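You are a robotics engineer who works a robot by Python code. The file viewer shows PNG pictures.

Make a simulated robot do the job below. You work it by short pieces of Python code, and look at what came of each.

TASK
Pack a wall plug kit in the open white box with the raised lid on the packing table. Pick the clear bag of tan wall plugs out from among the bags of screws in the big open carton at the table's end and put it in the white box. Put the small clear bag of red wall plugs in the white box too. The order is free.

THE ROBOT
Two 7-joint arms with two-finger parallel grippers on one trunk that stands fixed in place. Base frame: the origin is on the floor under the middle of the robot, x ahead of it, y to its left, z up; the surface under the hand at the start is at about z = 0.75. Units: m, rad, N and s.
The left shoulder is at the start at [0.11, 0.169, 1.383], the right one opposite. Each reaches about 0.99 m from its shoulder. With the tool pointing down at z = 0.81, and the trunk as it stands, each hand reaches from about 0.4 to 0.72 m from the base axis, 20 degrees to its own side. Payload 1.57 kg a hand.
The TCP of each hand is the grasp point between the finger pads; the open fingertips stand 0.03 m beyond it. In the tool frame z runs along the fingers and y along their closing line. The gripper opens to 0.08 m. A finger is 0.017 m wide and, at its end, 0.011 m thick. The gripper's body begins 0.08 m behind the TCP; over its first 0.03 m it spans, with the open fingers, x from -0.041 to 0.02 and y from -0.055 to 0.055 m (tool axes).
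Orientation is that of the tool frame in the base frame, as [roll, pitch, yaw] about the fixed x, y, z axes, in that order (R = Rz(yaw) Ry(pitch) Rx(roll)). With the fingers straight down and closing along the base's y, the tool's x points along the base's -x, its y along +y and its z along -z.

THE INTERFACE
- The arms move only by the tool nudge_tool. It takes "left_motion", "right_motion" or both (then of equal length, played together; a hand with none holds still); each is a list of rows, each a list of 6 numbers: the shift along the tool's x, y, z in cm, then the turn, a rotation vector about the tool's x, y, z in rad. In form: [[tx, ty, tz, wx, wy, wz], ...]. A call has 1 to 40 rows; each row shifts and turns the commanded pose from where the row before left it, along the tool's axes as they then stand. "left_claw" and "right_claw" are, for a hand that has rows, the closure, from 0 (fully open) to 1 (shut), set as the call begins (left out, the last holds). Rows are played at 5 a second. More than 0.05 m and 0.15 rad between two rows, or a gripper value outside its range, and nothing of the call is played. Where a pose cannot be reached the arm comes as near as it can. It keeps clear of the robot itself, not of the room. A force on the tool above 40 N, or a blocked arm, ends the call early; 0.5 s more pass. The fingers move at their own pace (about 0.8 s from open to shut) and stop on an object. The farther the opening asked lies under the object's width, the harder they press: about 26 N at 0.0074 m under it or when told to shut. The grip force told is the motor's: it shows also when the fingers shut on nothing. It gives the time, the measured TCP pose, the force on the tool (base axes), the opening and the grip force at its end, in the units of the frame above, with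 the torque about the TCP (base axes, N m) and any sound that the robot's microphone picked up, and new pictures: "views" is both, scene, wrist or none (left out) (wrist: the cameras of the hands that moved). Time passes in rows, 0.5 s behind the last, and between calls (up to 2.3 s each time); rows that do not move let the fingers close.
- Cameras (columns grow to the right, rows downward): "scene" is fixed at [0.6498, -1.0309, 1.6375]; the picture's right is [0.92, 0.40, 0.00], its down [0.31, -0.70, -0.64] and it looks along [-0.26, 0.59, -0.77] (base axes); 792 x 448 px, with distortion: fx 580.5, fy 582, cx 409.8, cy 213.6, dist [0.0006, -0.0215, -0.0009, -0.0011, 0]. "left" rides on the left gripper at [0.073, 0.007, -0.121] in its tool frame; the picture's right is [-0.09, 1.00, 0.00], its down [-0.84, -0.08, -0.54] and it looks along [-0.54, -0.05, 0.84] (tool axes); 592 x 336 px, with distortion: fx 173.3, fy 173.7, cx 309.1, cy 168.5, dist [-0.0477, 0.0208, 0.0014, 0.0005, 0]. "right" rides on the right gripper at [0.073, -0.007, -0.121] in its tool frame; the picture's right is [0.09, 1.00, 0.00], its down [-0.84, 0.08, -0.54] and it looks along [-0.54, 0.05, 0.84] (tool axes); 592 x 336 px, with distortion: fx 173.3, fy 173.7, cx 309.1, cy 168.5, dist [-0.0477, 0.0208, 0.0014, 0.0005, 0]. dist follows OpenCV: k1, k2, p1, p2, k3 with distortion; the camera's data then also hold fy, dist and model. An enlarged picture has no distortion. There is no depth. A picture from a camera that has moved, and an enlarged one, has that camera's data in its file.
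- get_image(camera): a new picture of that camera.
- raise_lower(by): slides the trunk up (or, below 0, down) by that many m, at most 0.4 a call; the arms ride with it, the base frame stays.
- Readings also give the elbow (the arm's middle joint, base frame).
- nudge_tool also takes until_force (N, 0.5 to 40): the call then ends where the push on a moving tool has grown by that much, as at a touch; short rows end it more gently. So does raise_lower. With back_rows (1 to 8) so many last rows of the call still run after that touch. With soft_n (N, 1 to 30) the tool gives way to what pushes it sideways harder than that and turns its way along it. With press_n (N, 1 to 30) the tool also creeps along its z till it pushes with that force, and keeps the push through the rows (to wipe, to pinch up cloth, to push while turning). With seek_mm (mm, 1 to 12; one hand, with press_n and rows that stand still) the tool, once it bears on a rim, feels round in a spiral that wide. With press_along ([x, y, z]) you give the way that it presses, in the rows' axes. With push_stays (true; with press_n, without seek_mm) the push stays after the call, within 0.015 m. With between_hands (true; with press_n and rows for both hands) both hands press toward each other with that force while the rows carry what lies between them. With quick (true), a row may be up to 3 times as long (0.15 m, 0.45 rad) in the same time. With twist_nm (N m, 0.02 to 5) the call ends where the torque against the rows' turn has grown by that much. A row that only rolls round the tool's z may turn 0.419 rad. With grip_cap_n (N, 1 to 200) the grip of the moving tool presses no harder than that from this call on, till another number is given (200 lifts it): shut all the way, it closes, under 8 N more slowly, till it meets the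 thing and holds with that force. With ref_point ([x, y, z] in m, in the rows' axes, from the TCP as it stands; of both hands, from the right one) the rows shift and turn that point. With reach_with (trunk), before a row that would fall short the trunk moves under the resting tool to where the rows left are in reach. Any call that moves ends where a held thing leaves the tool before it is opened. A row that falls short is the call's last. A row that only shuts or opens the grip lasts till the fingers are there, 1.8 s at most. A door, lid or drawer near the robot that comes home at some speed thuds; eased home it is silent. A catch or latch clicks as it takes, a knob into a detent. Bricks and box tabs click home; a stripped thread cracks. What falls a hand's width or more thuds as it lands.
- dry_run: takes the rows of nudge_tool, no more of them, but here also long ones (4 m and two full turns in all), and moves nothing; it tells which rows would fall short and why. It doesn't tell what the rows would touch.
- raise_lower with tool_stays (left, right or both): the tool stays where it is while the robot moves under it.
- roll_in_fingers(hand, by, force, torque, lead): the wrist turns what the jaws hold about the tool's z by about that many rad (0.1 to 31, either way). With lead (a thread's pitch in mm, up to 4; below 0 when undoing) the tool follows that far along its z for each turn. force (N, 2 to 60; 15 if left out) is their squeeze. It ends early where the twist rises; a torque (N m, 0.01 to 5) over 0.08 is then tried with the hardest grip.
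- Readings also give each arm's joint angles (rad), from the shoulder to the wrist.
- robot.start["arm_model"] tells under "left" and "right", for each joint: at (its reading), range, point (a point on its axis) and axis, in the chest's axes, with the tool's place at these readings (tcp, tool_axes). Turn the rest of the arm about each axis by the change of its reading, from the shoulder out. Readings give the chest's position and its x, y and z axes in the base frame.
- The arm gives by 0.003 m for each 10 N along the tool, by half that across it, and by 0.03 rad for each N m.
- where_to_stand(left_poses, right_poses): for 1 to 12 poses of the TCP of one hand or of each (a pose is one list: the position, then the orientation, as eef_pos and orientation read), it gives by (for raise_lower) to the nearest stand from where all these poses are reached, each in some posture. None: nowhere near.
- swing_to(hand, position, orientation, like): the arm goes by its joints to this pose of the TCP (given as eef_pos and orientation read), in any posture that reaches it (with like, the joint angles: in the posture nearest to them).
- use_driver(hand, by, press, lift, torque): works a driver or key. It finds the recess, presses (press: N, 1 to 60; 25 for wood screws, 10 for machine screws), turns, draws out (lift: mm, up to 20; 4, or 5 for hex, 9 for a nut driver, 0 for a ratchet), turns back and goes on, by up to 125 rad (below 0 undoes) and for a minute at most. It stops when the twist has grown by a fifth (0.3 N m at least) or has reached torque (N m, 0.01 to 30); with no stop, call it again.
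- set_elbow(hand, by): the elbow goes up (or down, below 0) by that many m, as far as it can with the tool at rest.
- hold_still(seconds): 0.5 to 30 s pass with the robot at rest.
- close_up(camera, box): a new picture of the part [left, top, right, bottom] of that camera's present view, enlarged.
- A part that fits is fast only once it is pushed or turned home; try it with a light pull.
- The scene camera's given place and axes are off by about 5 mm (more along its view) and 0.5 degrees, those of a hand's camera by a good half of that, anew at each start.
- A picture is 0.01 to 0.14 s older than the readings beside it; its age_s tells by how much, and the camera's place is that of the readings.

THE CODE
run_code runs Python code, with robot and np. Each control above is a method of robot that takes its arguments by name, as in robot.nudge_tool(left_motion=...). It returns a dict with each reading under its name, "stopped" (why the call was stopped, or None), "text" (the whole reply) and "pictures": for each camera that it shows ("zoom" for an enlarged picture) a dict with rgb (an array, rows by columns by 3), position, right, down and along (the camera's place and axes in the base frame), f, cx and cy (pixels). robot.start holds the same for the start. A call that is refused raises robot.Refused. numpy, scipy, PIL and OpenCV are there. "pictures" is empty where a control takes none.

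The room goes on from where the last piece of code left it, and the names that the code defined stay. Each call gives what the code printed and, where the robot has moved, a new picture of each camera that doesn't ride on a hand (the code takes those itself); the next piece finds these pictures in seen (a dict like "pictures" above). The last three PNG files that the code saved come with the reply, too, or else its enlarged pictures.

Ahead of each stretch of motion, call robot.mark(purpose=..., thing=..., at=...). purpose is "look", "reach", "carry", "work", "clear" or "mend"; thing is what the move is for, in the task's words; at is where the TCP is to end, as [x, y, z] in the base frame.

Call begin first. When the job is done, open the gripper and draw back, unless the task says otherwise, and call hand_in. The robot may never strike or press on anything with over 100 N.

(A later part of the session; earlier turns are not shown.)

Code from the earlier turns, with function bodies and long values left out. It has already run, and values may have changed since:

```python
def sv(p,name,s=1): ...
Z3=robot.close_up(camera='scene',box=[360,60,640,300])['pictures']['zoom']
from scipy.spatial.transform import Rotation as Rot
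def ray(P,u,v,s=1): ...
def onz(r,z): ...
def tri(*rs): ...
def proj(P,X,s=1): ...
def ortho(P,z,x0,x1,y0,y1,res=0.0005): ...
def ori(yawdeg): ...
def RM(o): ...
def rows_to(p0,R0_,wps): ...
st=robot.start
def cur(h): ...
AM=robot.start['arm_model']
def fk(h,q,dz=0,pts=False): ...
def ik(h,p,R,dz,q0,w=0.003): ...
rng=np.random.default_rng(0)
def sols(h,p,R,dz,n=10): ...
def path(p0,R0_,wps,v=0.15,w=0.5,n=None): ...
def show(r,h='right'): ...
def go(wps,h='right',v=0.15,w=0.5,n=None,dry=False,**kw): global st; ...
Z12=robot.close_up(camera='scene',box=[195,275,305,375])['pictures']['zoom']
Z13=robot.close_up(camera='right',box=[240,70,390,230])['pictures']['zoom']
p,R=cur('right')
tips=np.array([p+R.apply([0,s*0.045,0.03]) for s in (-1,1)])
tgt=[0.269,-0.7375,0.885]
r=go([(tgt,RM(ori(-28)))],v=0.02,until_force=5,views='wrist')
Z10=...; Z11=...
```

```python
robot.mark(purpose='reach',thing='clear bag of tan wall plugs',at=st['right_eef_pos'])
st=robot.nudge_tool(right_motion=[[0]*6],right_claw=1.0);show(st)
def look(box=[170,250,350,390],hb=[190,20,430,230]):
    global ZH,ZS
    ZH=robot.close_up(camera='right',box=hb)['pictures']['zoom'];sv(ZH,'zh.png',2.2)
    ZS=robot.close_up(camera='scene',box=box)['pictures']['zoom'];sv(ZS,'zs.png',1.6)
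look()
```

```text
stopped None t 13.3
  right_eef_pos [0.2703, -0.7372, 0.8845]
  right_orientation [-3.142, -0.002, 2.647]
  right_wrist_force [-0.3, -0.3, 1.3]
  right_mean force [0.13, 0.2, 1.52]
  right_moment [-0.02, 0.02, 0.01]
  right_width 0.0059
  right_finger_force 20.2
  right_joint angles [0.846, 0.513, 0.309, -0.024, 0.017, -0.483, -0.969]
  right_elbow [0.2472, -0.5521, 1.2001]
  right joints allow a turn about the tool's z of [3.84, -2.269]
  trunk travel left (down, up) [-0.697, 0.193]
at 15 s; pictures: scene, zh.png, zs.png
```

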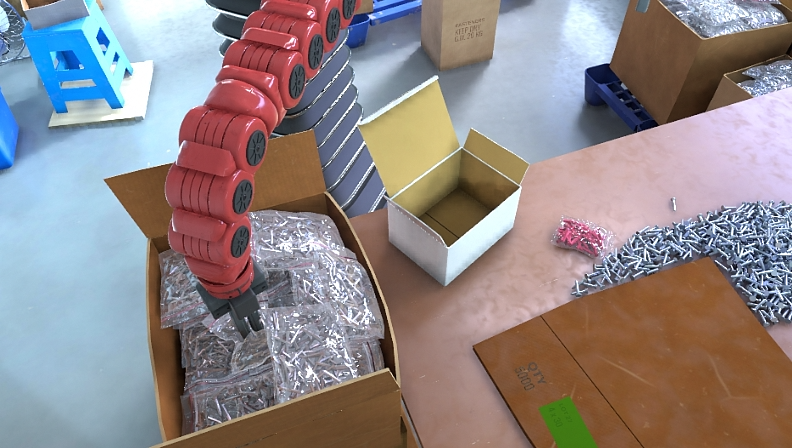

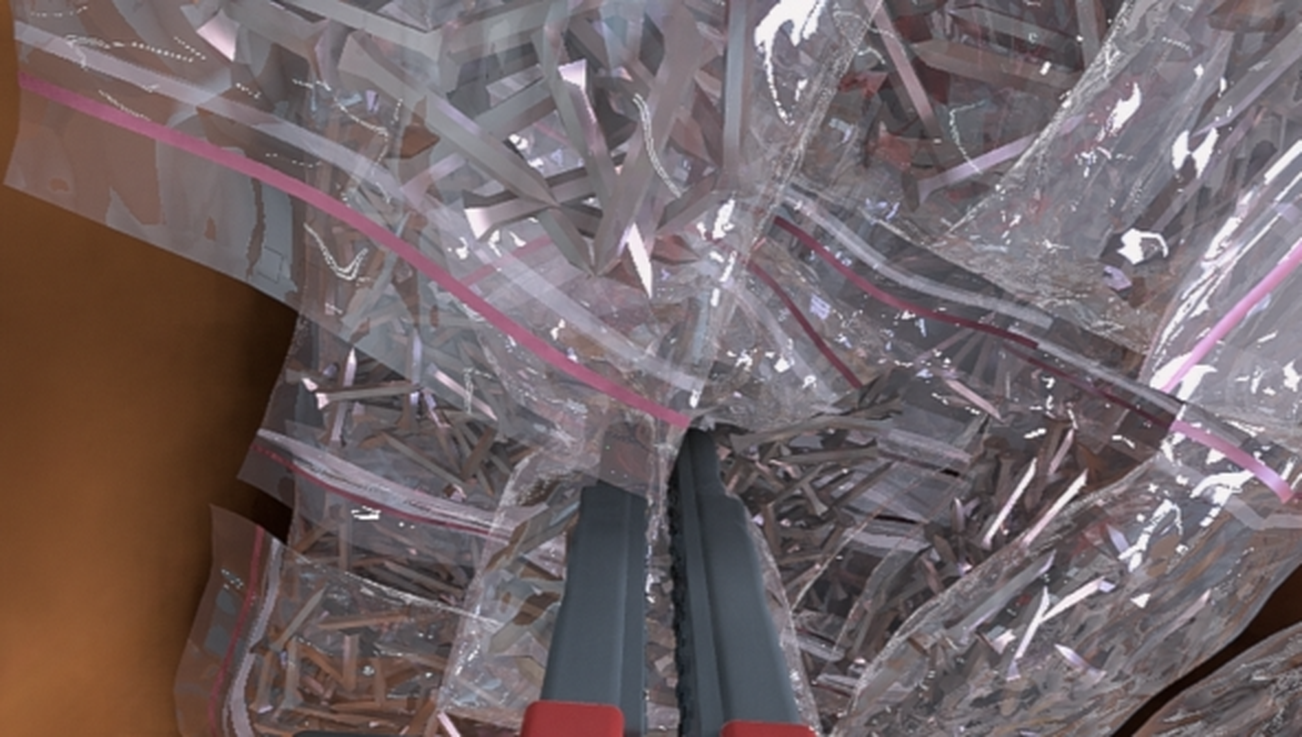

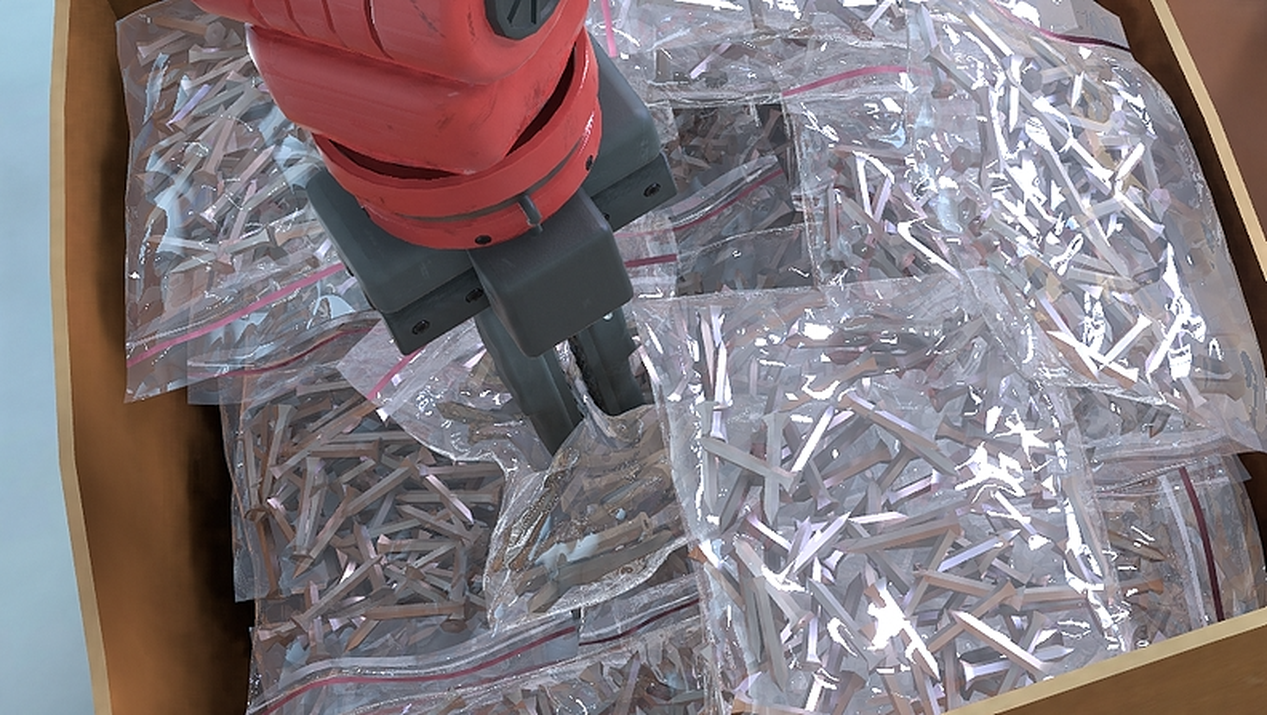

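```python
tgt=[0.266,-0.78,0.99]
robot.mark(purpose='carry',thing='clear bag of tan wall plugs',at=tgt)
Rg=RM(ori(-28))
r=go([([0.269,-0.752,0.905],Rg),([0.266,-0.776,0.935],Rg),(tgt,Rg)],v=0.05)
look(box=[140,200,400,420])
```

```text
15 rows: right hand would fall short: row 7 (row 7: the arm can't take that pose from this posture; short by 0.01 m and 0.0 rad; no clear posture reaches the last pose from here; it does with the tool turned by [-0.227, 0.122, 0.0] rad about the base axes; with reach_with the robot looks for a place from which the rows are in reach)
at 16 s; pictures: scene, zh.png, zs.png
```

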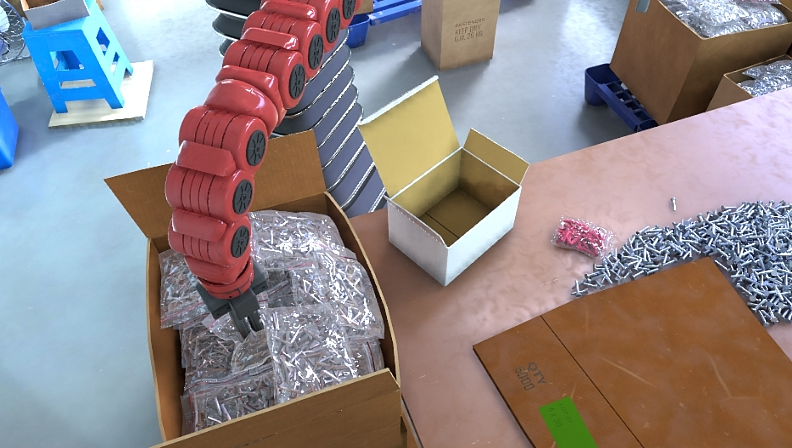

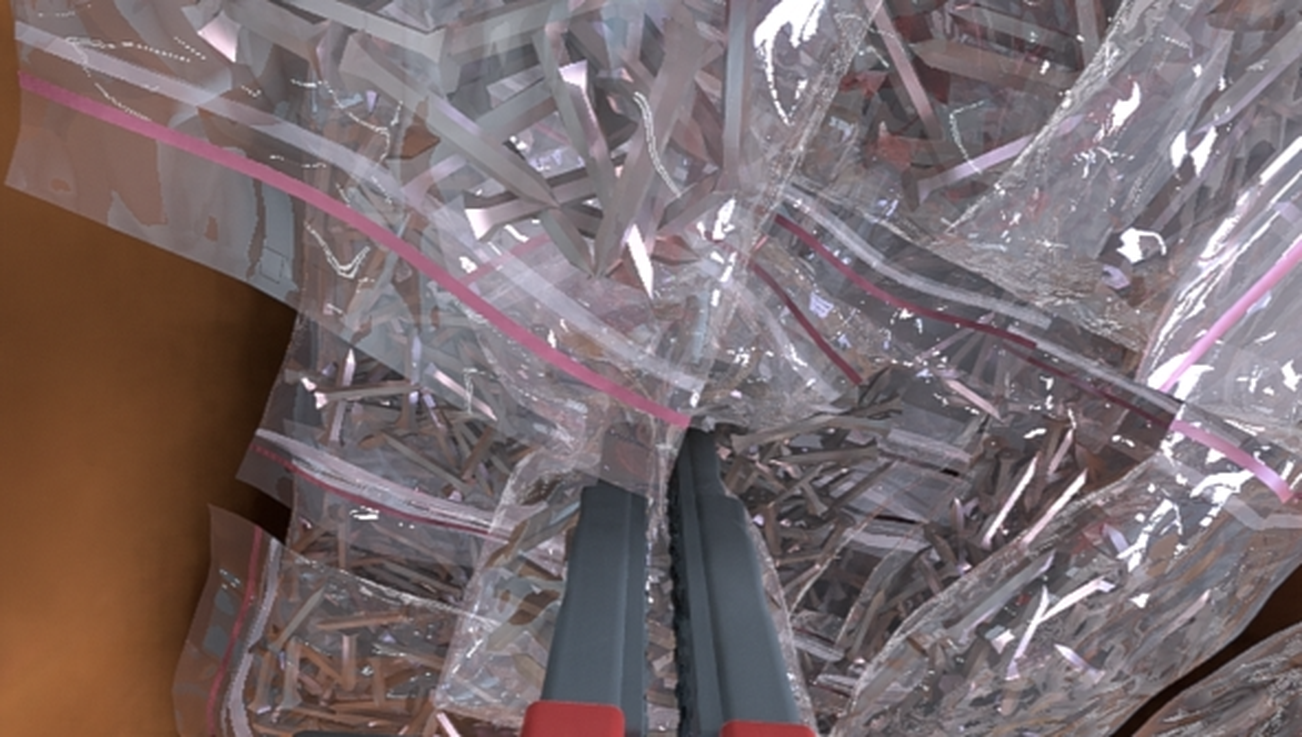

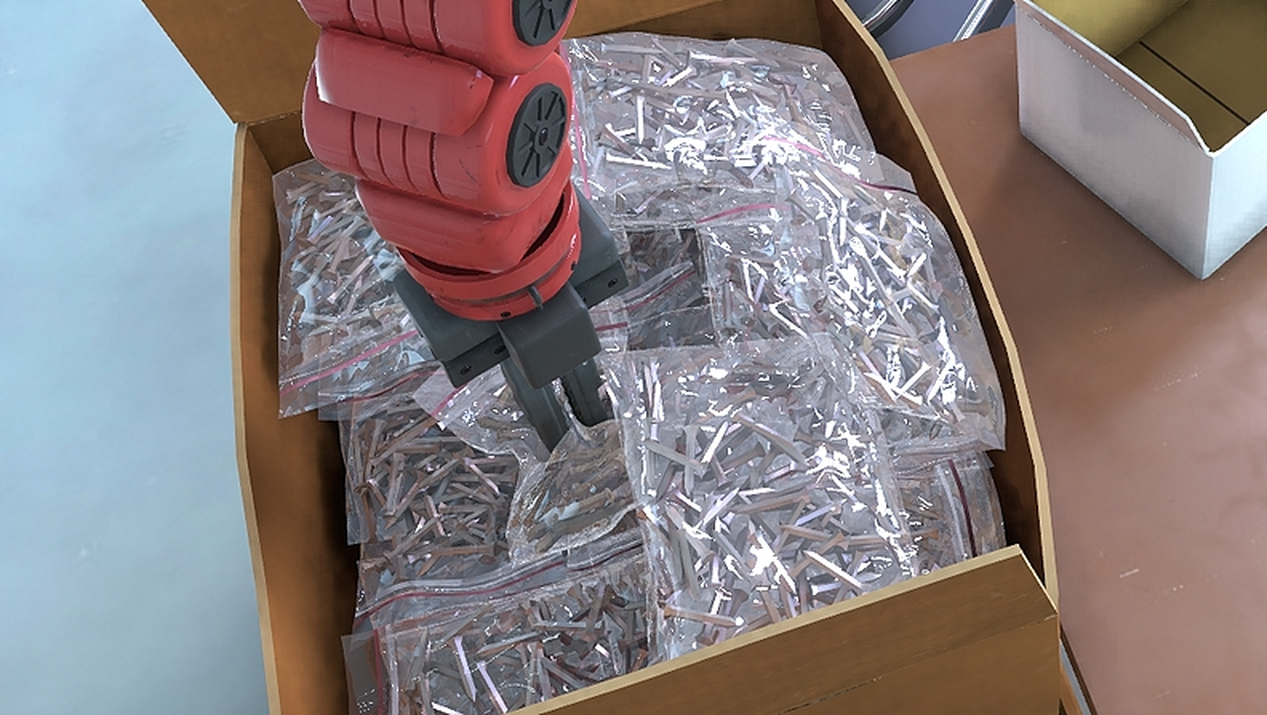

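```python
def lean(a,R): return Rot.from_rotvec([-a,0,0])*R
tgt=[0.265,-0.777,0.99]
robot.mark(purpose='carry',thing='clear bag of tan wall plugs',at=tgt)
r=go([([0.269,-0.752,0.905],lean(0.06,Rg)),([0.265,-0.774,0.935],lean(0.15,Rg)),(tgt,lean(0.15,Rg))],v=0.05)
if r: look(box=[140,200,400,420])
```

```text
15 rows: every row is in reach
stopped None t 20.4
  right_eef_pos [0.2635, -0.7754, 0.9917]
  right_orientation [-3.006, 0.072, 2.66]
  right_wrist_force [-0.9, 0.3, -0.8]
  right_moment [-0.01, 0.0, 0.0]
  right_width 0.0056
  right_finger_force 19.1
  right_joint angles [0.716, 0.56, 0.4, 0.012, -0.084, -0.515, -1.037]
  right_elbow [0.2511, -0.5403, 1.2593]
  right joints allow a turn about the tool's z of [4.014, -1.92]
  trunk travel left (down, up) [-0.697, 0.193]
at 22 s; pictures: scene, zh.png, zs.png
```

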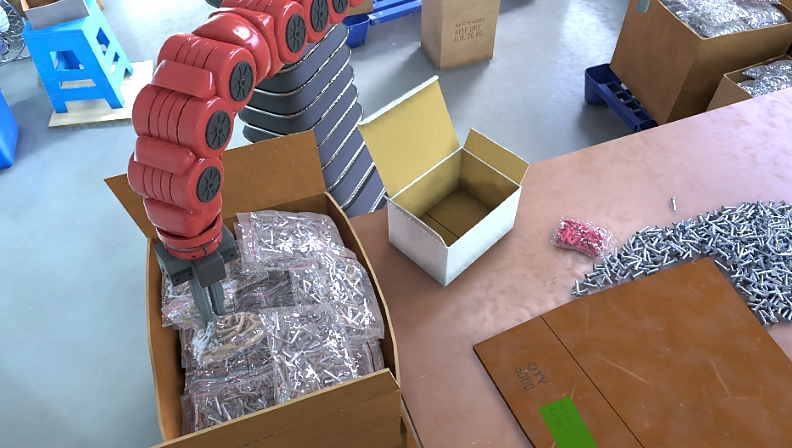

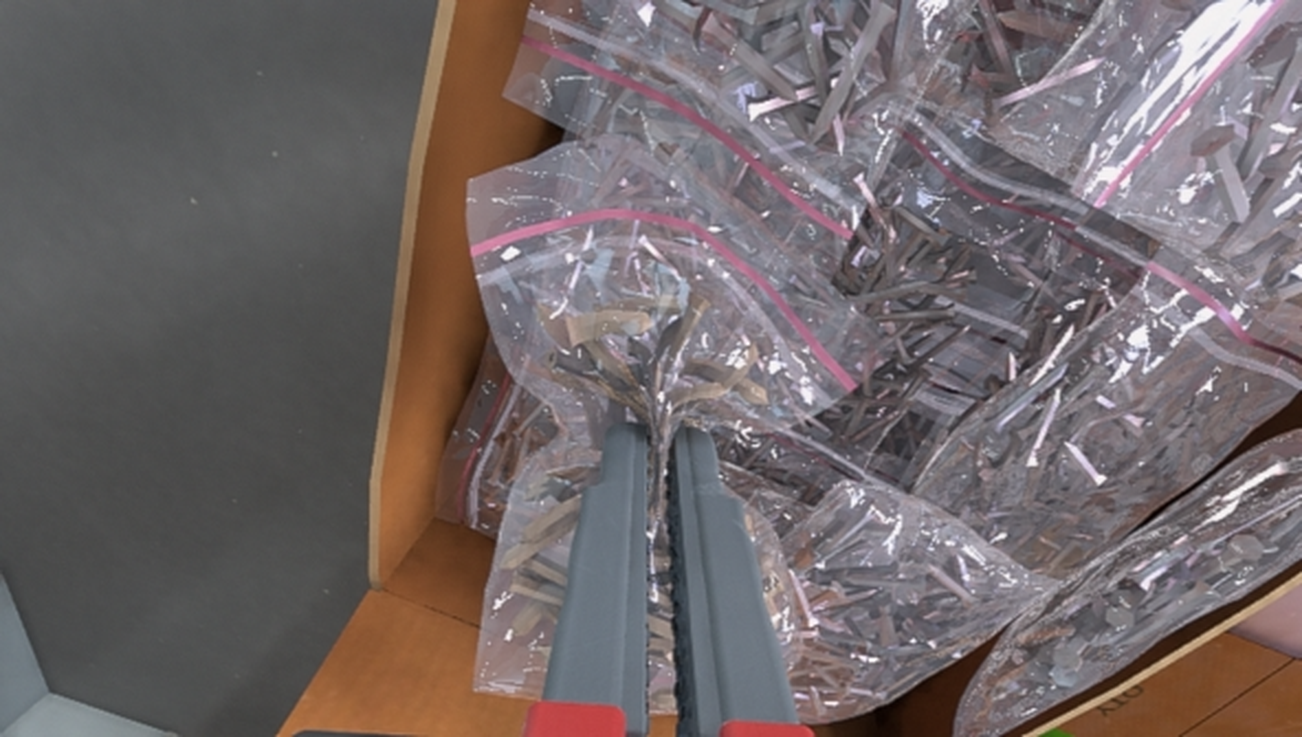

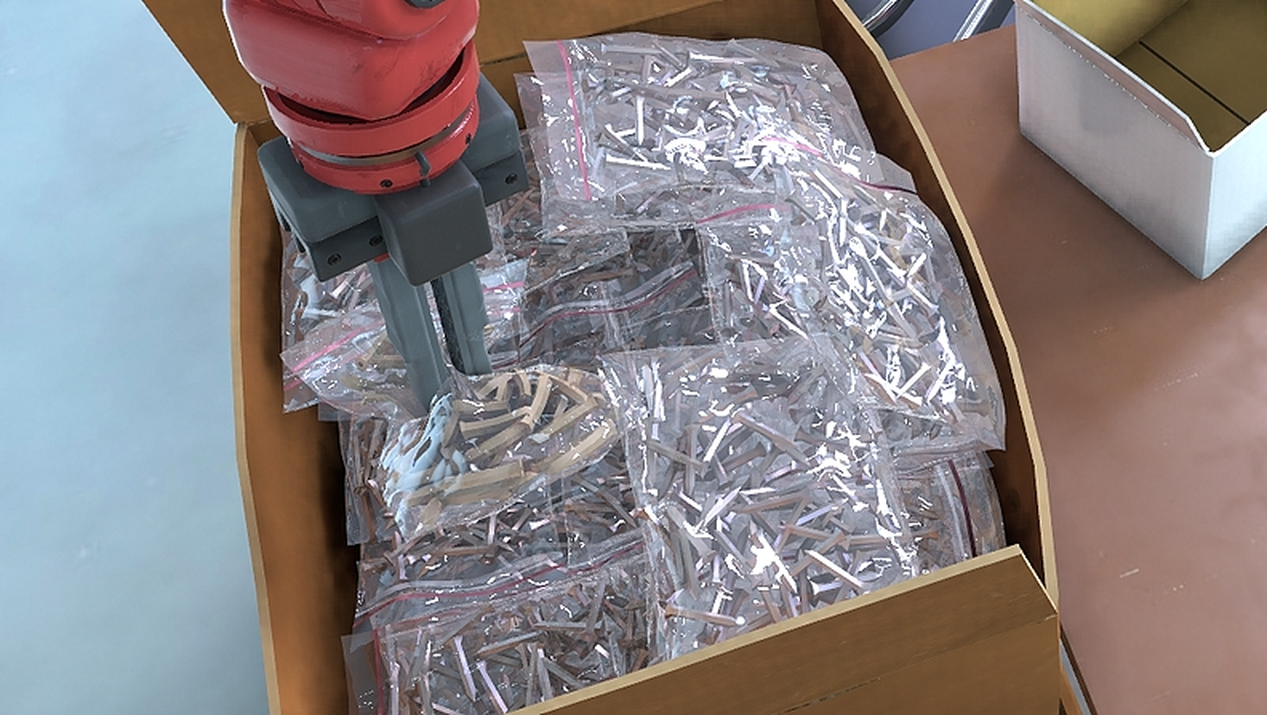

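```python
p,R=cur('right')
for n,a,b in [('zipL',(293,372),(471,252)),('TL',(279,352),(467,179)),('BL',(405,542),(474,690))]:
    X,e=tri(ray(ZS,*a,1.6),ray(ZH,*b,2.2));print(n,X,e,R.inv().apply(X-p))
def track(h,q,pts,dz):
    for (p,R) in pts:
        q,e=ik(h,p,R,dz,q)
        print('  ',p.round(3),q.round(2),round(e,4))
    return q
for dz in (0.08,0.12,0.16):
    print(dz)
    pts=path(p+[0,0,dz],R,[([0.40,-0.59,1.08],RM(ori(20))),([0.45,-0.37,1.0],RM(ori(68))),([0.45,-0.37,0.82],RM(ori(68)))],n=12)
    track('right',np.array(st['right_joint angles']),pts,dz)
```

```text
zipL [ 0.1978 -0.8004  0.9626] [0.0024, 0.0024] [ 0.0486 -0.0486  0.0325]
TL [ 0.1842 -0.7941  0.9593] [0.0024, 0.0024] [ 0.0638 -0.049   0.0348]
BL [ 0.3046 -0.8527  0.9992] [0.0025, 0.0025] [-0.0726 -0.0493  0.0044]
0.08
   [ 0.279 -0.76   1.074] [ 0.81  0.52  0.3   0.05 -0.02 -0.55 -1.  ] 0.0001
   [ 0.31  -0.729  1.077] [ 0.69  0.55  0.34  0.01 -0.06 -0.52 -1.12] 0.0
   [ 0.35  -0.68   1.079] [ 0.54  0.58  0.38 -0.04 -0.13 -0.5  -1.26] 0.0
   [ 0.383 -0.628  1.08 ] [ 0.42  0.61  0.41 -0.08 -0.2  -0.47 -1.38] 0.0
   [ 0.406 -0.573  1.079] [ 0.3   0.64  0.44 -0.13 -0.28 -0.44 -1.47] 0.0
   [ 0.425 -0.498  1.067] [ 0.65  0.65  0.07 -0.25 -0.07 -0.31 -1.39] 0.0007
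   [ 0.441 -0.422  1.044] [ 0.68  0.63 -0.09 -0.3   0.09 -0.24 -1.45] 0.0002
   [ 0.449 -0.375  1.013] [ 0.73  0.61 -0.23 -0.3   0.19 -0.21 -1.54] 0.0001
   [ 0.45  -0.37   0.972] [ 0.72  0.56 -0.24 -0.28  0.1  -0.18 -1.52] 0.0
   [ 0.45  -0.37   0.904] [ 0.66  0.49 -0.19 -0.25 -0.08 -0.16 -1.39] 0.0
   [ 0.45  -0.37   0.849] [ 0.61  0.43 -0.15 -0.21 -0.18 -0.16 -1.35] 0.0
   [ 0.45 -0.37  0.82] [ 0.6   0.4  -0.13 -0.19 -0.2  -0.16 -1.36] 0.0
0.12
   [ 0.279 -0.76   1.111] [ 0.81  0.52  0.3   0.05 -0.01 -0.54 -1.  ] 0.0001
   [ 0.31  -0.729  1.107] [ 0.69  0.54  0.34  0.01 -0.04 -0.52 -1.12] 0.0
   [ 0.35  -0.68   1.099] [ 0.54  0.56  0.39 -0.03 -0.09 -0.48 -1.27] 0.0
   [ 0.383 -0.628  1.089] [ 0.42  0.58  0.41 -0.08 -0.13 -0.45 -1.4 ] 0.0
   [ 0.406 -0.573  1.076] [ 0.3   0.6   0.44 -0.12 -0.18 -0.41 -1.53] 0.0
   [ 0.425 -0.498  1.061] [ 0.12  0.62  0.5  -0.18 -0.28 -0.34 -1.59] 0.0
   [ 0.441 -0.422  1.04 ] [-0.05  0.61  0.53 -0.23 -0.33 -0.27 -1.63] 0.0
   [ 0.449 -0.375  1.012] [-0.15  0.58  0.53 -0.25 -0.23 -0.22 -1.83] 0.0
   [ 0.45  -0.37   0.972] [-0.1   0.52  0.5  -0.24  0.03 -0.19 -2.1 ] 0.0001
   [ 0.45  -0.37   0.904] [ 0.03  0.43  0.39 -0.23  0.4  -0.17 -2.34] 0.0001
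   [ 0.45  -0.37   0.849] [ 0.09  0.38  0.32 -0.19  0.55 -0.17 -2.36] 0.0
   [ 0.45 -0.37  0.82] [ 0.09  0.34  0.3  -0.16  0.58 -0.19 -2.31] 0.0
0.16
   [ 0.279 -0.76   1.146] [ 0.82  0.52  0.3   0.05 -0.01 -0.54 -1.  ] 0.0001
   [ 0.31  -0.729  1.133] [ 0.7   0.53  0.34  0.01 -0.02 -0.51 -1.12] 0.0
   [ 0.35  -0.68   1.114] [ 0.55  0.54  0.38 -0.03 -0.04 -0.47 -1.27] 0.0
   [ 0.383 -0.628  1.094] [ 0.44  0.55  0.4  -0.07 -0.05 -0.43 -1.42] 0.0
   [ 0.406 -0.573  1.074] [ 0.33  0.55  0.43 -0.12 -0.06 -0.39 -1.57] 0.0
   [ 0.425 -0.498  1.056] [ 0.15  0.56  0.47 -0.18 -0.1  -0.31 -1.68] 0.0
   [ 0.441 -0.422  1.037] [-0.01  0.55  0.5  -0.22 -0.1  -0.24 -1.79] 0.0
   [ 0.449 -0.375  1.012] [-0.07  0.52  0.48 -0.25  0.03 -0.19 -2.01] 0.0001
   [ 0.45  -0.37   0.972] [-0.    0.47  0.42 -0.24  0.26 -0.17 -2.25] 0.0001
   [ 0.45  -0.37   0.904] [ 0.11  0.39  0.32 -0.2   0.5  -0.16 -2.34] 0.0001
   [ 0.45  -0.37   0.849] [ 0.11  0.33  0.28 -0.14  0.56 -0.19 -2.26] 0.0001
   [ 0.45 -0.37  0.82] [ 0.09  0.3   0.27 -0.09  0.56 -0.22 -2.16] 0.0
at 22 s; pictures: none, as the robot has not moved
```

```python
tgt=[0.452,-0.371,1.0]
robot.mark(purpose='carry',thing='clear bag of tan wall plugs',at=tgt)
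st=robot.raise_lower(by=0.13);show(st)
r=go([([0.41,-0.59,1.08],RM(ori(20))),([0.452,-0.42,1.035],RM(ori(60))),(tgt,RM(ori(68)))],v=0.14,w=0.5)
if r: look(box=[340,40,560,300],hb=[150,10,470,260])
```

```text
stopped None t 24.4
  right_eef_pos [0.264, -0.7759, 1.1204]
  right_orientation [-3.009, 0.069, 2.66]
  right_wrist_force [-0.2, -0.9, -0.3]
  right_moment [-0.03, -0.03, -0.02]
  right_width 0.0055
  right_finger_force 19.0
  right_joint angles [0.71, 0.564, 0.403, 0.009, -0.091, -0.513, -1.038]
  right_elbow [0.2528, -0.5397, 1.3898]
  trunk travel left (down, up) [-0.827, 0.063]
22 rows: right hand would fall short: row 10, 11, 12, 13, 14, 15, 16, 17 (row 10: joint 3, 6 at its end (1 is at the shoulder); short by 0.019 m and 0.07 rad; another posture of the arm reaches the last pose; with reach_with the robot looks for a place from which the rows are in reach)
at 24 s; pictures: scene
```

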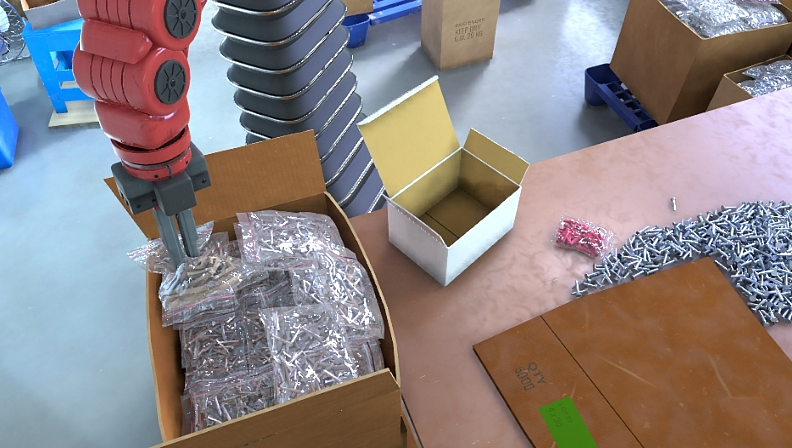

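```python
cands={
'a':[([0.36,-0.62,1.06],RM(ori(10))),([0.44,-0.44,1.02],RM(ori(55))),([0.452,-0.371,0.99],RM(ori(68)))],
'b':[([0.30,-0.68,1.06],RM(ori(-10))),([0.42,-0.5,1.03],RM(ori(45))),([0.452,-0.371,0.99],RM(ori(68)))],
'c':[([0.41,-0.59,1.08],lean(0.25,RM(ori(20)))),([0.452,-0.42,1.035],lean(0.15,RM(ori(60)))),([0.452,-0.371,0.99],RM(ori(68)))],
'd':[([0.48,-0.62,1.06],RM(ori(10))),([0.54,-0.45,1.0],RM(ori(50))),([0.452,-0.371,0.99],RM(ori(68)))],
'e':[([0.452,-0.371,1.01],RM(ori(68)))],
}
for k,w_ in cands.items():
    print(k);go(w_,v=0.14,dry=True);go(w_+[([0.452,-0.371,0.82],RM(ori(68)))],v=0.14,dry=True)
```

```text
a
21 rows: right hand would fall short: row 9, 10, 11, 12, 13, 15 (row 9: joint 3, 6 at its end (1 is at the shoulder); short by 0.026 m and 0.087 rad; another posture of the arm reaches the last pose; with reach_with the robot looks for a place from which the rows are in reach)
29 rows: right hand would fall short: row 9, 10, 11, 12, 13, 14, 16 (row 9: joint 3, 6 at its end (1 is at the shoulder); short by 0.018 m and 0.07 rad; another posture of the arm reaches the last pose; with reach_with the robot looks for a place from which the rows are in reach)
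b
23 rows: right hand would fall short: row 9, 10, 11, 12, 14 (row 9: joint 3, 6 at its end (1 is at the shoulder); short by 0.016 m and 0.07 rad; another posture of the arm reaches the last pose; with reach_with the robot looks for a place from which the rows are in reach)
30 rows: right hand would fall short: row 9, 10, 11, 12, 14 (row 9: joint 3, 6 at its end (1 is at the shoulder); short by 0.011 m and 0.052 rad; another posture of the arm reaches the last pose; with reach_with the robot looks for a place from which the rows are in reach)
c
22 rows: every row is in reach
29 rows: every row is in reach
d
26 rows: every row is in reach
33 rows: every row is in reach
e
21 rows: right hand would fall short: row 7, 8, 9, 10, 11 (row 7: joint 3, 6 at its end (1 is at the shoulder); short by 0.026 m and 0.087 rad; another posture of the arm reaches the last pose; with reach_with the robot looks for a place from which the rows are in reach)
29 rows: right hand would fall short: row 4, 5, 6, 7, 8, 9, 10, 12 (row 4: joint 3, 6 at its end (1 is at the shoulder); short by 0.019 m and 0.052 rad; another posture of the arm reaches the last pose; with reach_with the robot looks for a place from which the rows are in reach)
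at 24 s; pictures: scene
```

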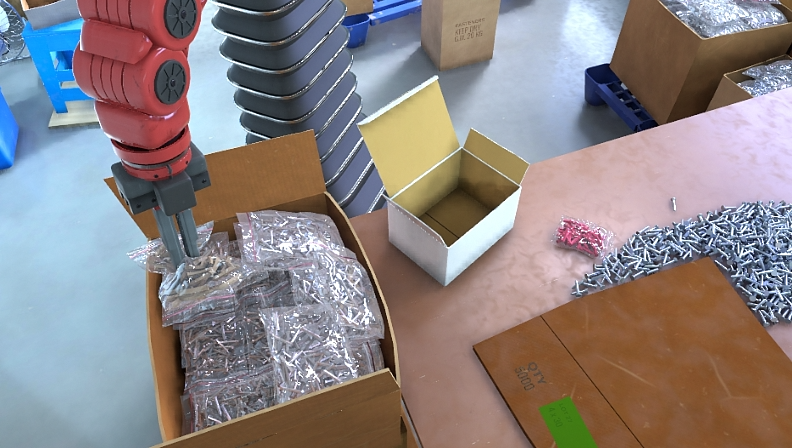

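```python
robot.mark(purpose='carry',thing='clear bag of tan wall plugs',at=[0.452,-0.371,0.99])
r=go(cands['c'],v=0.14)
if r: look(box=[340,40,560,300],hb=[150,10,470,260])
```

```text
22 rows: every row is in reach
stopped None t 32.9
  right_eef_pos [0.4542, -0.3717, 0.9883]
  right_orientation [-3.137, -0.001, -1.955]
  right_wrist_force [0.1, -0.9, -0.5]
  right_moment [-0.01, 0.02, -0.02]
  right_width 0.0055
  right_finger_force 19.1
  right_joint angles [0.782, 0.124, -0.576, 0.483, -1.307, -0.686, -2.344]
  right_elbow [0.372, -0.1962, 1.2083]
  right joints allow a turn about the tool's z of [5.236, -0.524]
  trunk travel left (down, up) [-0.827, 0.063]
at 34 s; pictures: scene, zh.png, zs.png
```

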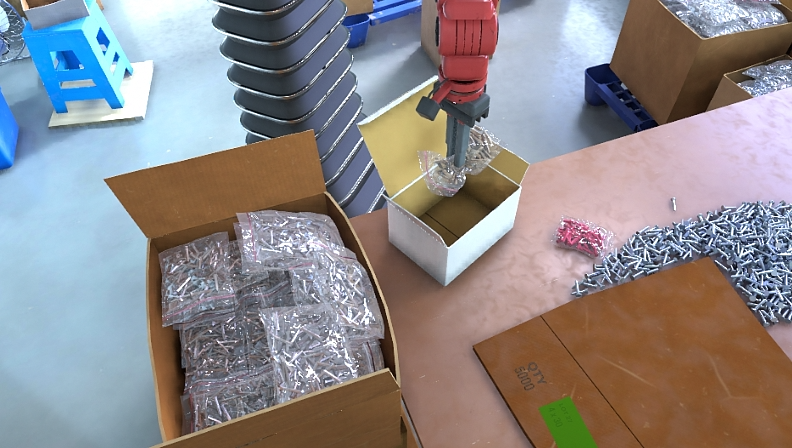

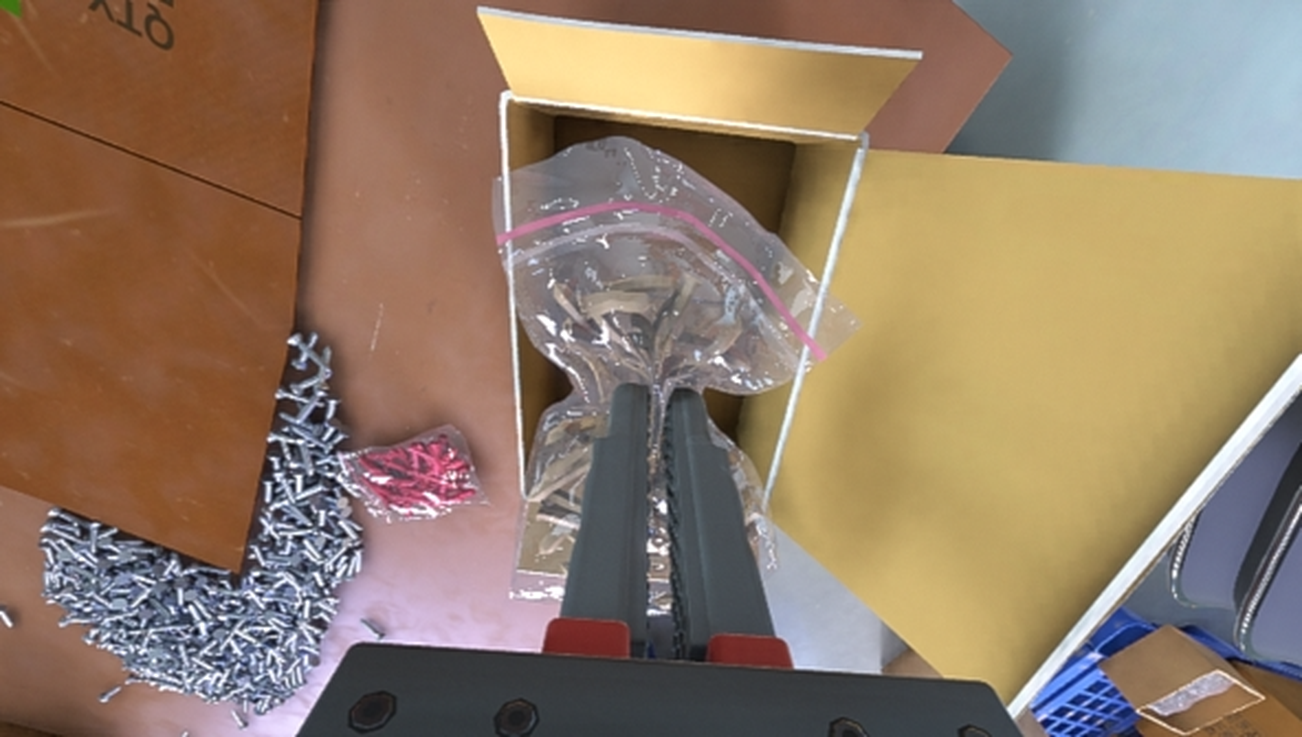

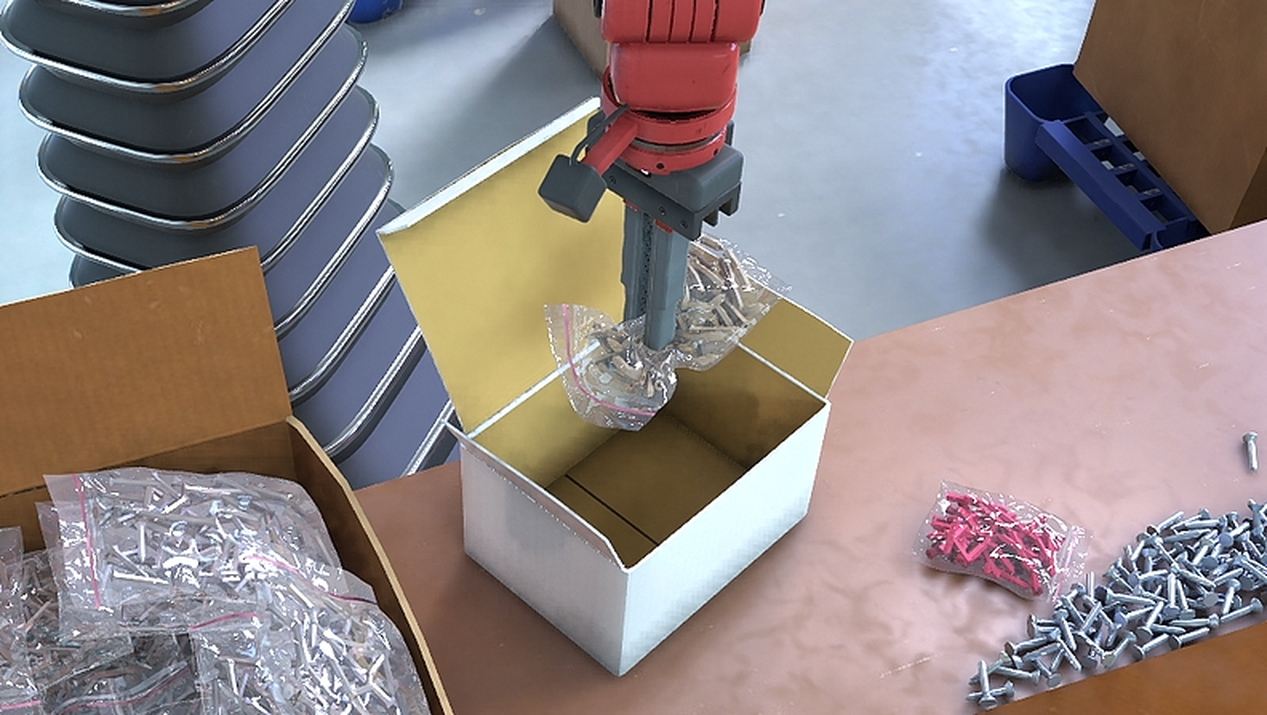

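```python
C={}
for n,a,b in [('near top',(626,568),(505,94)),('left top',(468,437),(864,138)),('lidL',(378,232),None),('flapL1',(611,541),(478,10)),('flapL2',(447,425),(922,55))]:
    if b: C[n]=tri(ray(ZS,*a,1.6),ray(ZH,*b,2.2));print(n,C[n], onz(ray(ZH,*b,2.2),C[n][0][2]))
print('right top',tri(ray(ZS,829,402,1.6),ray(ZH,525,497,2.2)),onz(ray(ZH,525,497,2.2),0.881))
print('far top',tri(ray(Z3,518,260,1.6),ray(ZH,763,512,2.2)),onz(ray(ZH,763,512,2.2),0.881))
p,R=cur('right')
for n,a,b in [('TL',(640,430),(494,178)),('TR',(544,305),(860,324)),('BL',(793,288),(510,598))]:
    X,e=tri(ray(ZS,*a,1.6),ray(ZH,*b,2.2));print(n,X,e,R.inv().apply(X-p))
ZR=robot.close_up(camera='right',box=[170,125,280,205])['pictures']['zoom'];sv(ZR,'zr.png',2)
q=np.array(st['right_joint angles']);print(fk('right',q,0.13,True))
LT=np.array([[0.287,-0.41,1.015],[0.359,-0.243,1.015]])
LP=np.vstack([LT[0]+(LT[1]-LT[0])*t+np.array([0.92,-0.39,0])*s for t in np.linspace(0,1,20) for s in (0,0.02)])
def clear(q,dz):
    P=fk('right',q,dz,True)[2]
    A=np.vstack([P[i]+(P[i+1]-P[i])*t for i in range(1,6) for t in np.linspace(0,1,12)])
    return np.linalg.norm(A[:,None]-LP[None],axis=2).min(),P[3]
rg=np.array(AM['right']['range'])
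for z in (0.988,0.94,0.89,0.85,0.815):
    print('z',z)
    out=[]
    for k in range(40):
        q0=rng.uniform(rg[:,0],rg[:,1]);q0[0]=rng.uniform(-.5,1.2);q0[4]=rng.uniform(-1.8,1.8);q0[5]=-0.5;q0[6]=-2;q0[3]=rng.uniform(0,0.5)
        qq,e=ik('right',np.array([0.452,-0.371,z]),RM(ori(68)),0.13,q0,0.001)
        if e<0.002 and qq[5]<0:
            c,el=clear(qq,0.13);out.append((round(c,3),qq.round(2),el.round(3)))
    out.sort(key=lambda x:x[0])
    for o in out[:3]+out[-1:]: print('    ',*o)
    q,e=ik('right',np.array([0.452,-0.371,z]),RM(ori(68)),0.13,q);print('  tracked',q.round(2),e,clear(q,0.13))
```

```text
near top (array([ 0.4783, -0.4771,  0.8671]), [0.0029, 0.0029]) [ 0.4809 -0.4758  0.8671]
left top (array([ 0.3453, -0.4204,  0.8655]), [0.001, 0.001]) [ 0.3463 -0.4203  0.8655]
flapL1 (array([ 0.4707, -0.4919,  0.9067]), [0.0009, 0.0009]) [ 0.4716 -0.4916  0.9067]
flapL2 (array([ 0.3391, -0.4412,  0.8974]), [0.0016, 0.0016]) [ 0.3373 -0.4411  0.8974]
right top (array([ 0.5501, -0.3005,  0.8729]), [0.0032, 0.0032]) [ 0.5481 -0.302   0.881 ]
far top (array([ 0.4177, -0.2494,  0.8728]), [0.003, 0.003]) [ 0.4195 -0.2528  0.881 ]
TL [ 0.4703 -0.4488  0.9591] [0.0023, 0.0023] [ 0.0654 -0.0437  0.0295]
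TR [ 0.3817 -0.3818  0.9623] [0.0017, 0.0017] [0.0365 0.0635 0.0257]
BL [ 0.5179 -0.3276  0.9846] [0.0021, 0.0021] [-0.0648 -0.0425  0.0038]
(array([ 0.4455, -0.3575,  0.9666]), array([[-0.3734, -0.9277,  0.0062],
       [-0.9277,  0.3733, -0.0044],
       [ 0.0018, -0.0074, -1.    ]]), array([[ 0.1105, -0.1697,  1.5133],
       [ 0.1679, -0.2268,  1.3524],
       [ 0.1721, -0.2769,  1.2545],
       [ 0.3669, -0.181 ,  1.184 ],
       [ 0.3872, -0.2275,  1.2113],
       [ 0.4442, -0.3566,  1.1816],
       [ 0.4446, -0.3569,  1.1216]]))
z 0.988
     0.172 [ 0.87  0.14 -0.63  0.45 -1.37 -0.68 -2.32] [ 0.37  -0.197  1.209]
     0.172 [ 0.87  0.14 -0.63  0.45 -1.37 -0.68 -2.32] [ 0.37  -0.197  1.209]
     0.172 [ 0.87  0.14 -0.63  0.45 -1.37 -0.68 -2.32] [ 0.37  -0.197  1.209]
     0.173 [ 1.31  0.48 -0.63 -0.12 -0.16 -0.35 -1.16] [ 0.353 -0.373  1.367]
  tracked [ 0.87  0.14 -0.63  0.45 -1.37 -0.68 -2.32] 0.0007957890444144403 (np.float64(0.17233528453677335), array([ 0.3699, -0.197 ,  1.2087]))
z 0.94
     0.141 [-0.32  0.42  0.63 -0.18  0.41 -0.26 -2.41] [ 0.434 -0.322  1.34 ]
     0.141 [ 0.82  0.12 -0.52  0.46 -1.15 -0.68 -2.26] [ 0.361 -0.202  1.162]
     0.141 [ 0.99  0.46 -0.44 -0.18 -0.23 -0.24 -1.14] [ 0.409 -0.373  1.342]
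     0.141 [ 0.01  0.08  0.63  0.46  1.33 -0.63 -0.94] [ 0.27  -0.417  1.192]
  tracked [ 0.9   0.11 -0.57  0.43 -1.2  -0.65 -2.25] 1.9295308167803305e-05 (np.float64(0.14107565703219163), array([ 0.3587, -0.2048,  1.1772]))
z 0.89
     0.101 [ 0.16  0.08  0.41  0.48  0.91 -0.68 -1.07] [ 0.262 -0.393  1.112]
     0.101 [ 0.16  0.08  0.41  0.48  0.91 -0.68 -1.07] [ 0.261 -0.393  1.112]
     0.101 [ 0.16  0.08  0.41  0.48  0.91 -0.68 -1.07] [ 0.261 -0.393  1.112]
     0.12 [-0.23  0.36  0.54 -0.18  0.65 -0.24 -2.51] [ 0.442 -0.329  1.292]
  tracked [ 0.92  0.09 -0.5   0.4  -1.02 -0.62 -2.15] 2.639897619089977e-05 (np.float64(0.11999678796801604), array([ 0.3443, -0.2174,  1.1457]))
z 0.85
     0.07 [ 0.66  0.09 -0.25  0.45 -0.53 -0.68 -1.97] [ 0.316 -0.236  1.072]
     0.07 [ 0.66  0.09 -0.25  0.45 -0.53 -0.68 -1.96] [ 0.315 -0.236  1.072]
     0.07 [ 0.66  0.09 -0.25  0.45 -0.53 -0.68 -1.96] [ 0.315 -0.236  1.072]
     0.116 [ 0.38  0.39  0.06 -0.17  0.11 -0.16 -1.78] [ 0.457 -0.374  1.257]
  tracked [ 0.93  0.09 -0.44  0.37 -0.86 -0.59 -2.05] 2.793530592365009e-05 (np.float64(0.1029600180752027), array([ 0.3327, -0.2321,  1.1223]))
z 0.815
     0.046 [ 0.48  0.09 -0.03  0.44 -0.06 -0.67 -1.67] [ 0.283 -0.282  1.044]
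     0.046 [ 0.4   0.08  0.05  0.44  0.12 -0.67 -1.56] [ 0.274 -0.301  1.044]
     0.047 [ 0.35  0.08  0.1   0.44  0.22 -0.66 -1.5 ] [ 0.27  -0.312  1.047]
     0.116 [ 0.27  0.34  0.15 -0.13  0.3  -0.18 -1.97] [ 0.446 -0.365  1.222]
  tracked [ 0.91  0.09 -0.38  0.34 -0.72 -0.56 -1.95] 3.268287096069818e-05 (np.float64(0.07990828678425284), array([ 0.3239, -0.2488,  1.1041]))
at 34 s; pictures: zr.png
```

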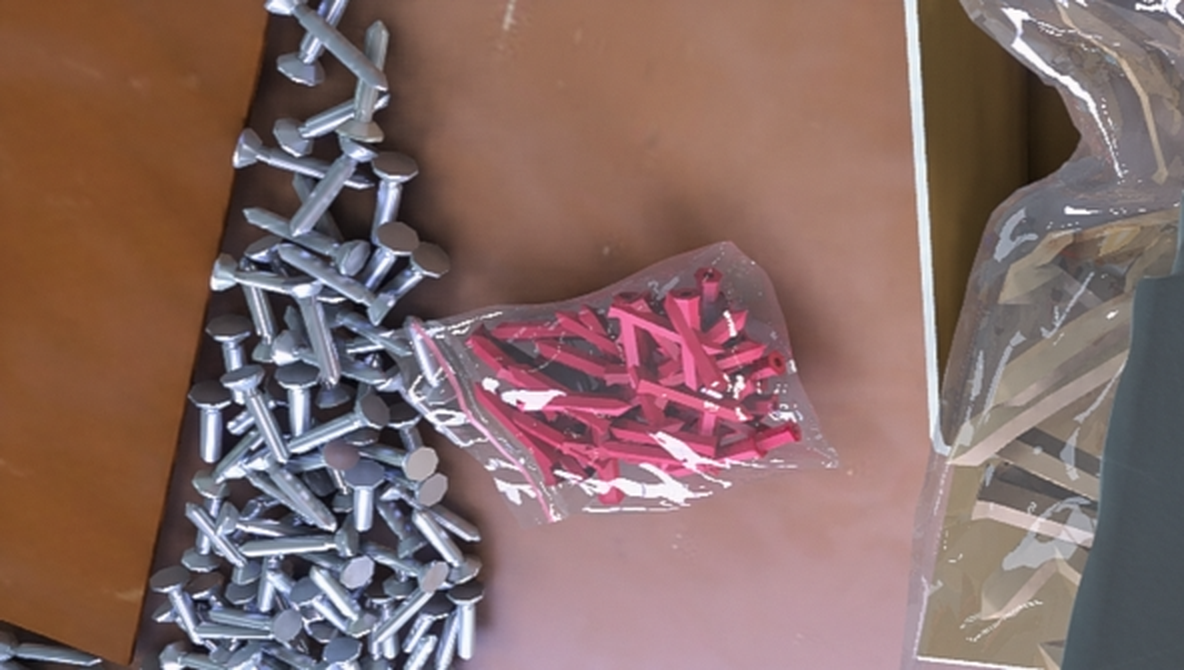

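```python
robot.mark(purpose='carry',thing='clear bag of tan wall plugs',at=[0.456,-0.365,0.815])
r=go([([0.456,-0.365,0.94],RM(ori(68))),([0.456,-0.365,0.88],RM(ori(68)))],v=0.08)
if r:
    print(clear(np.array(st['right_joint angles']),0.13),fk('right',np.array(st['right_joint angles']),0.13)[0])
    look(box=[320,0,560,300],hb=[130,0,490,280])
```

```text
9 rows: every row is in reach
stopped None t 36.2
  right_eef_pos [0.4545, -0.3661, 0.8811]
  right_orientation [-3.138, -0.001, -1.955]
  right_wrist_force [-0.4, -0.2, 0.5]
  right_moment [-0.01, 0.01, -0.01]
  right_width 0.0056
  right_finger_force 18.8
  right_joint angles [0.942, 0.061, -0.513, 0.41, -1.037, -0.593, -2.189]
  right_elbow [0.3484, -0.1997, 1.1433]
  right joints allow a turn about the tool's z of [5.061, -0.873]
  trunk travel left (down, up) [-0.827, 0.063]
(np.float64(0.09623690092536519), array([ 0.3341, -0.2059,  1.1419])) [ 0.4345 -0.3628  0.8725]
at 36 s; pictures: scene, zh.png, zs.png
```

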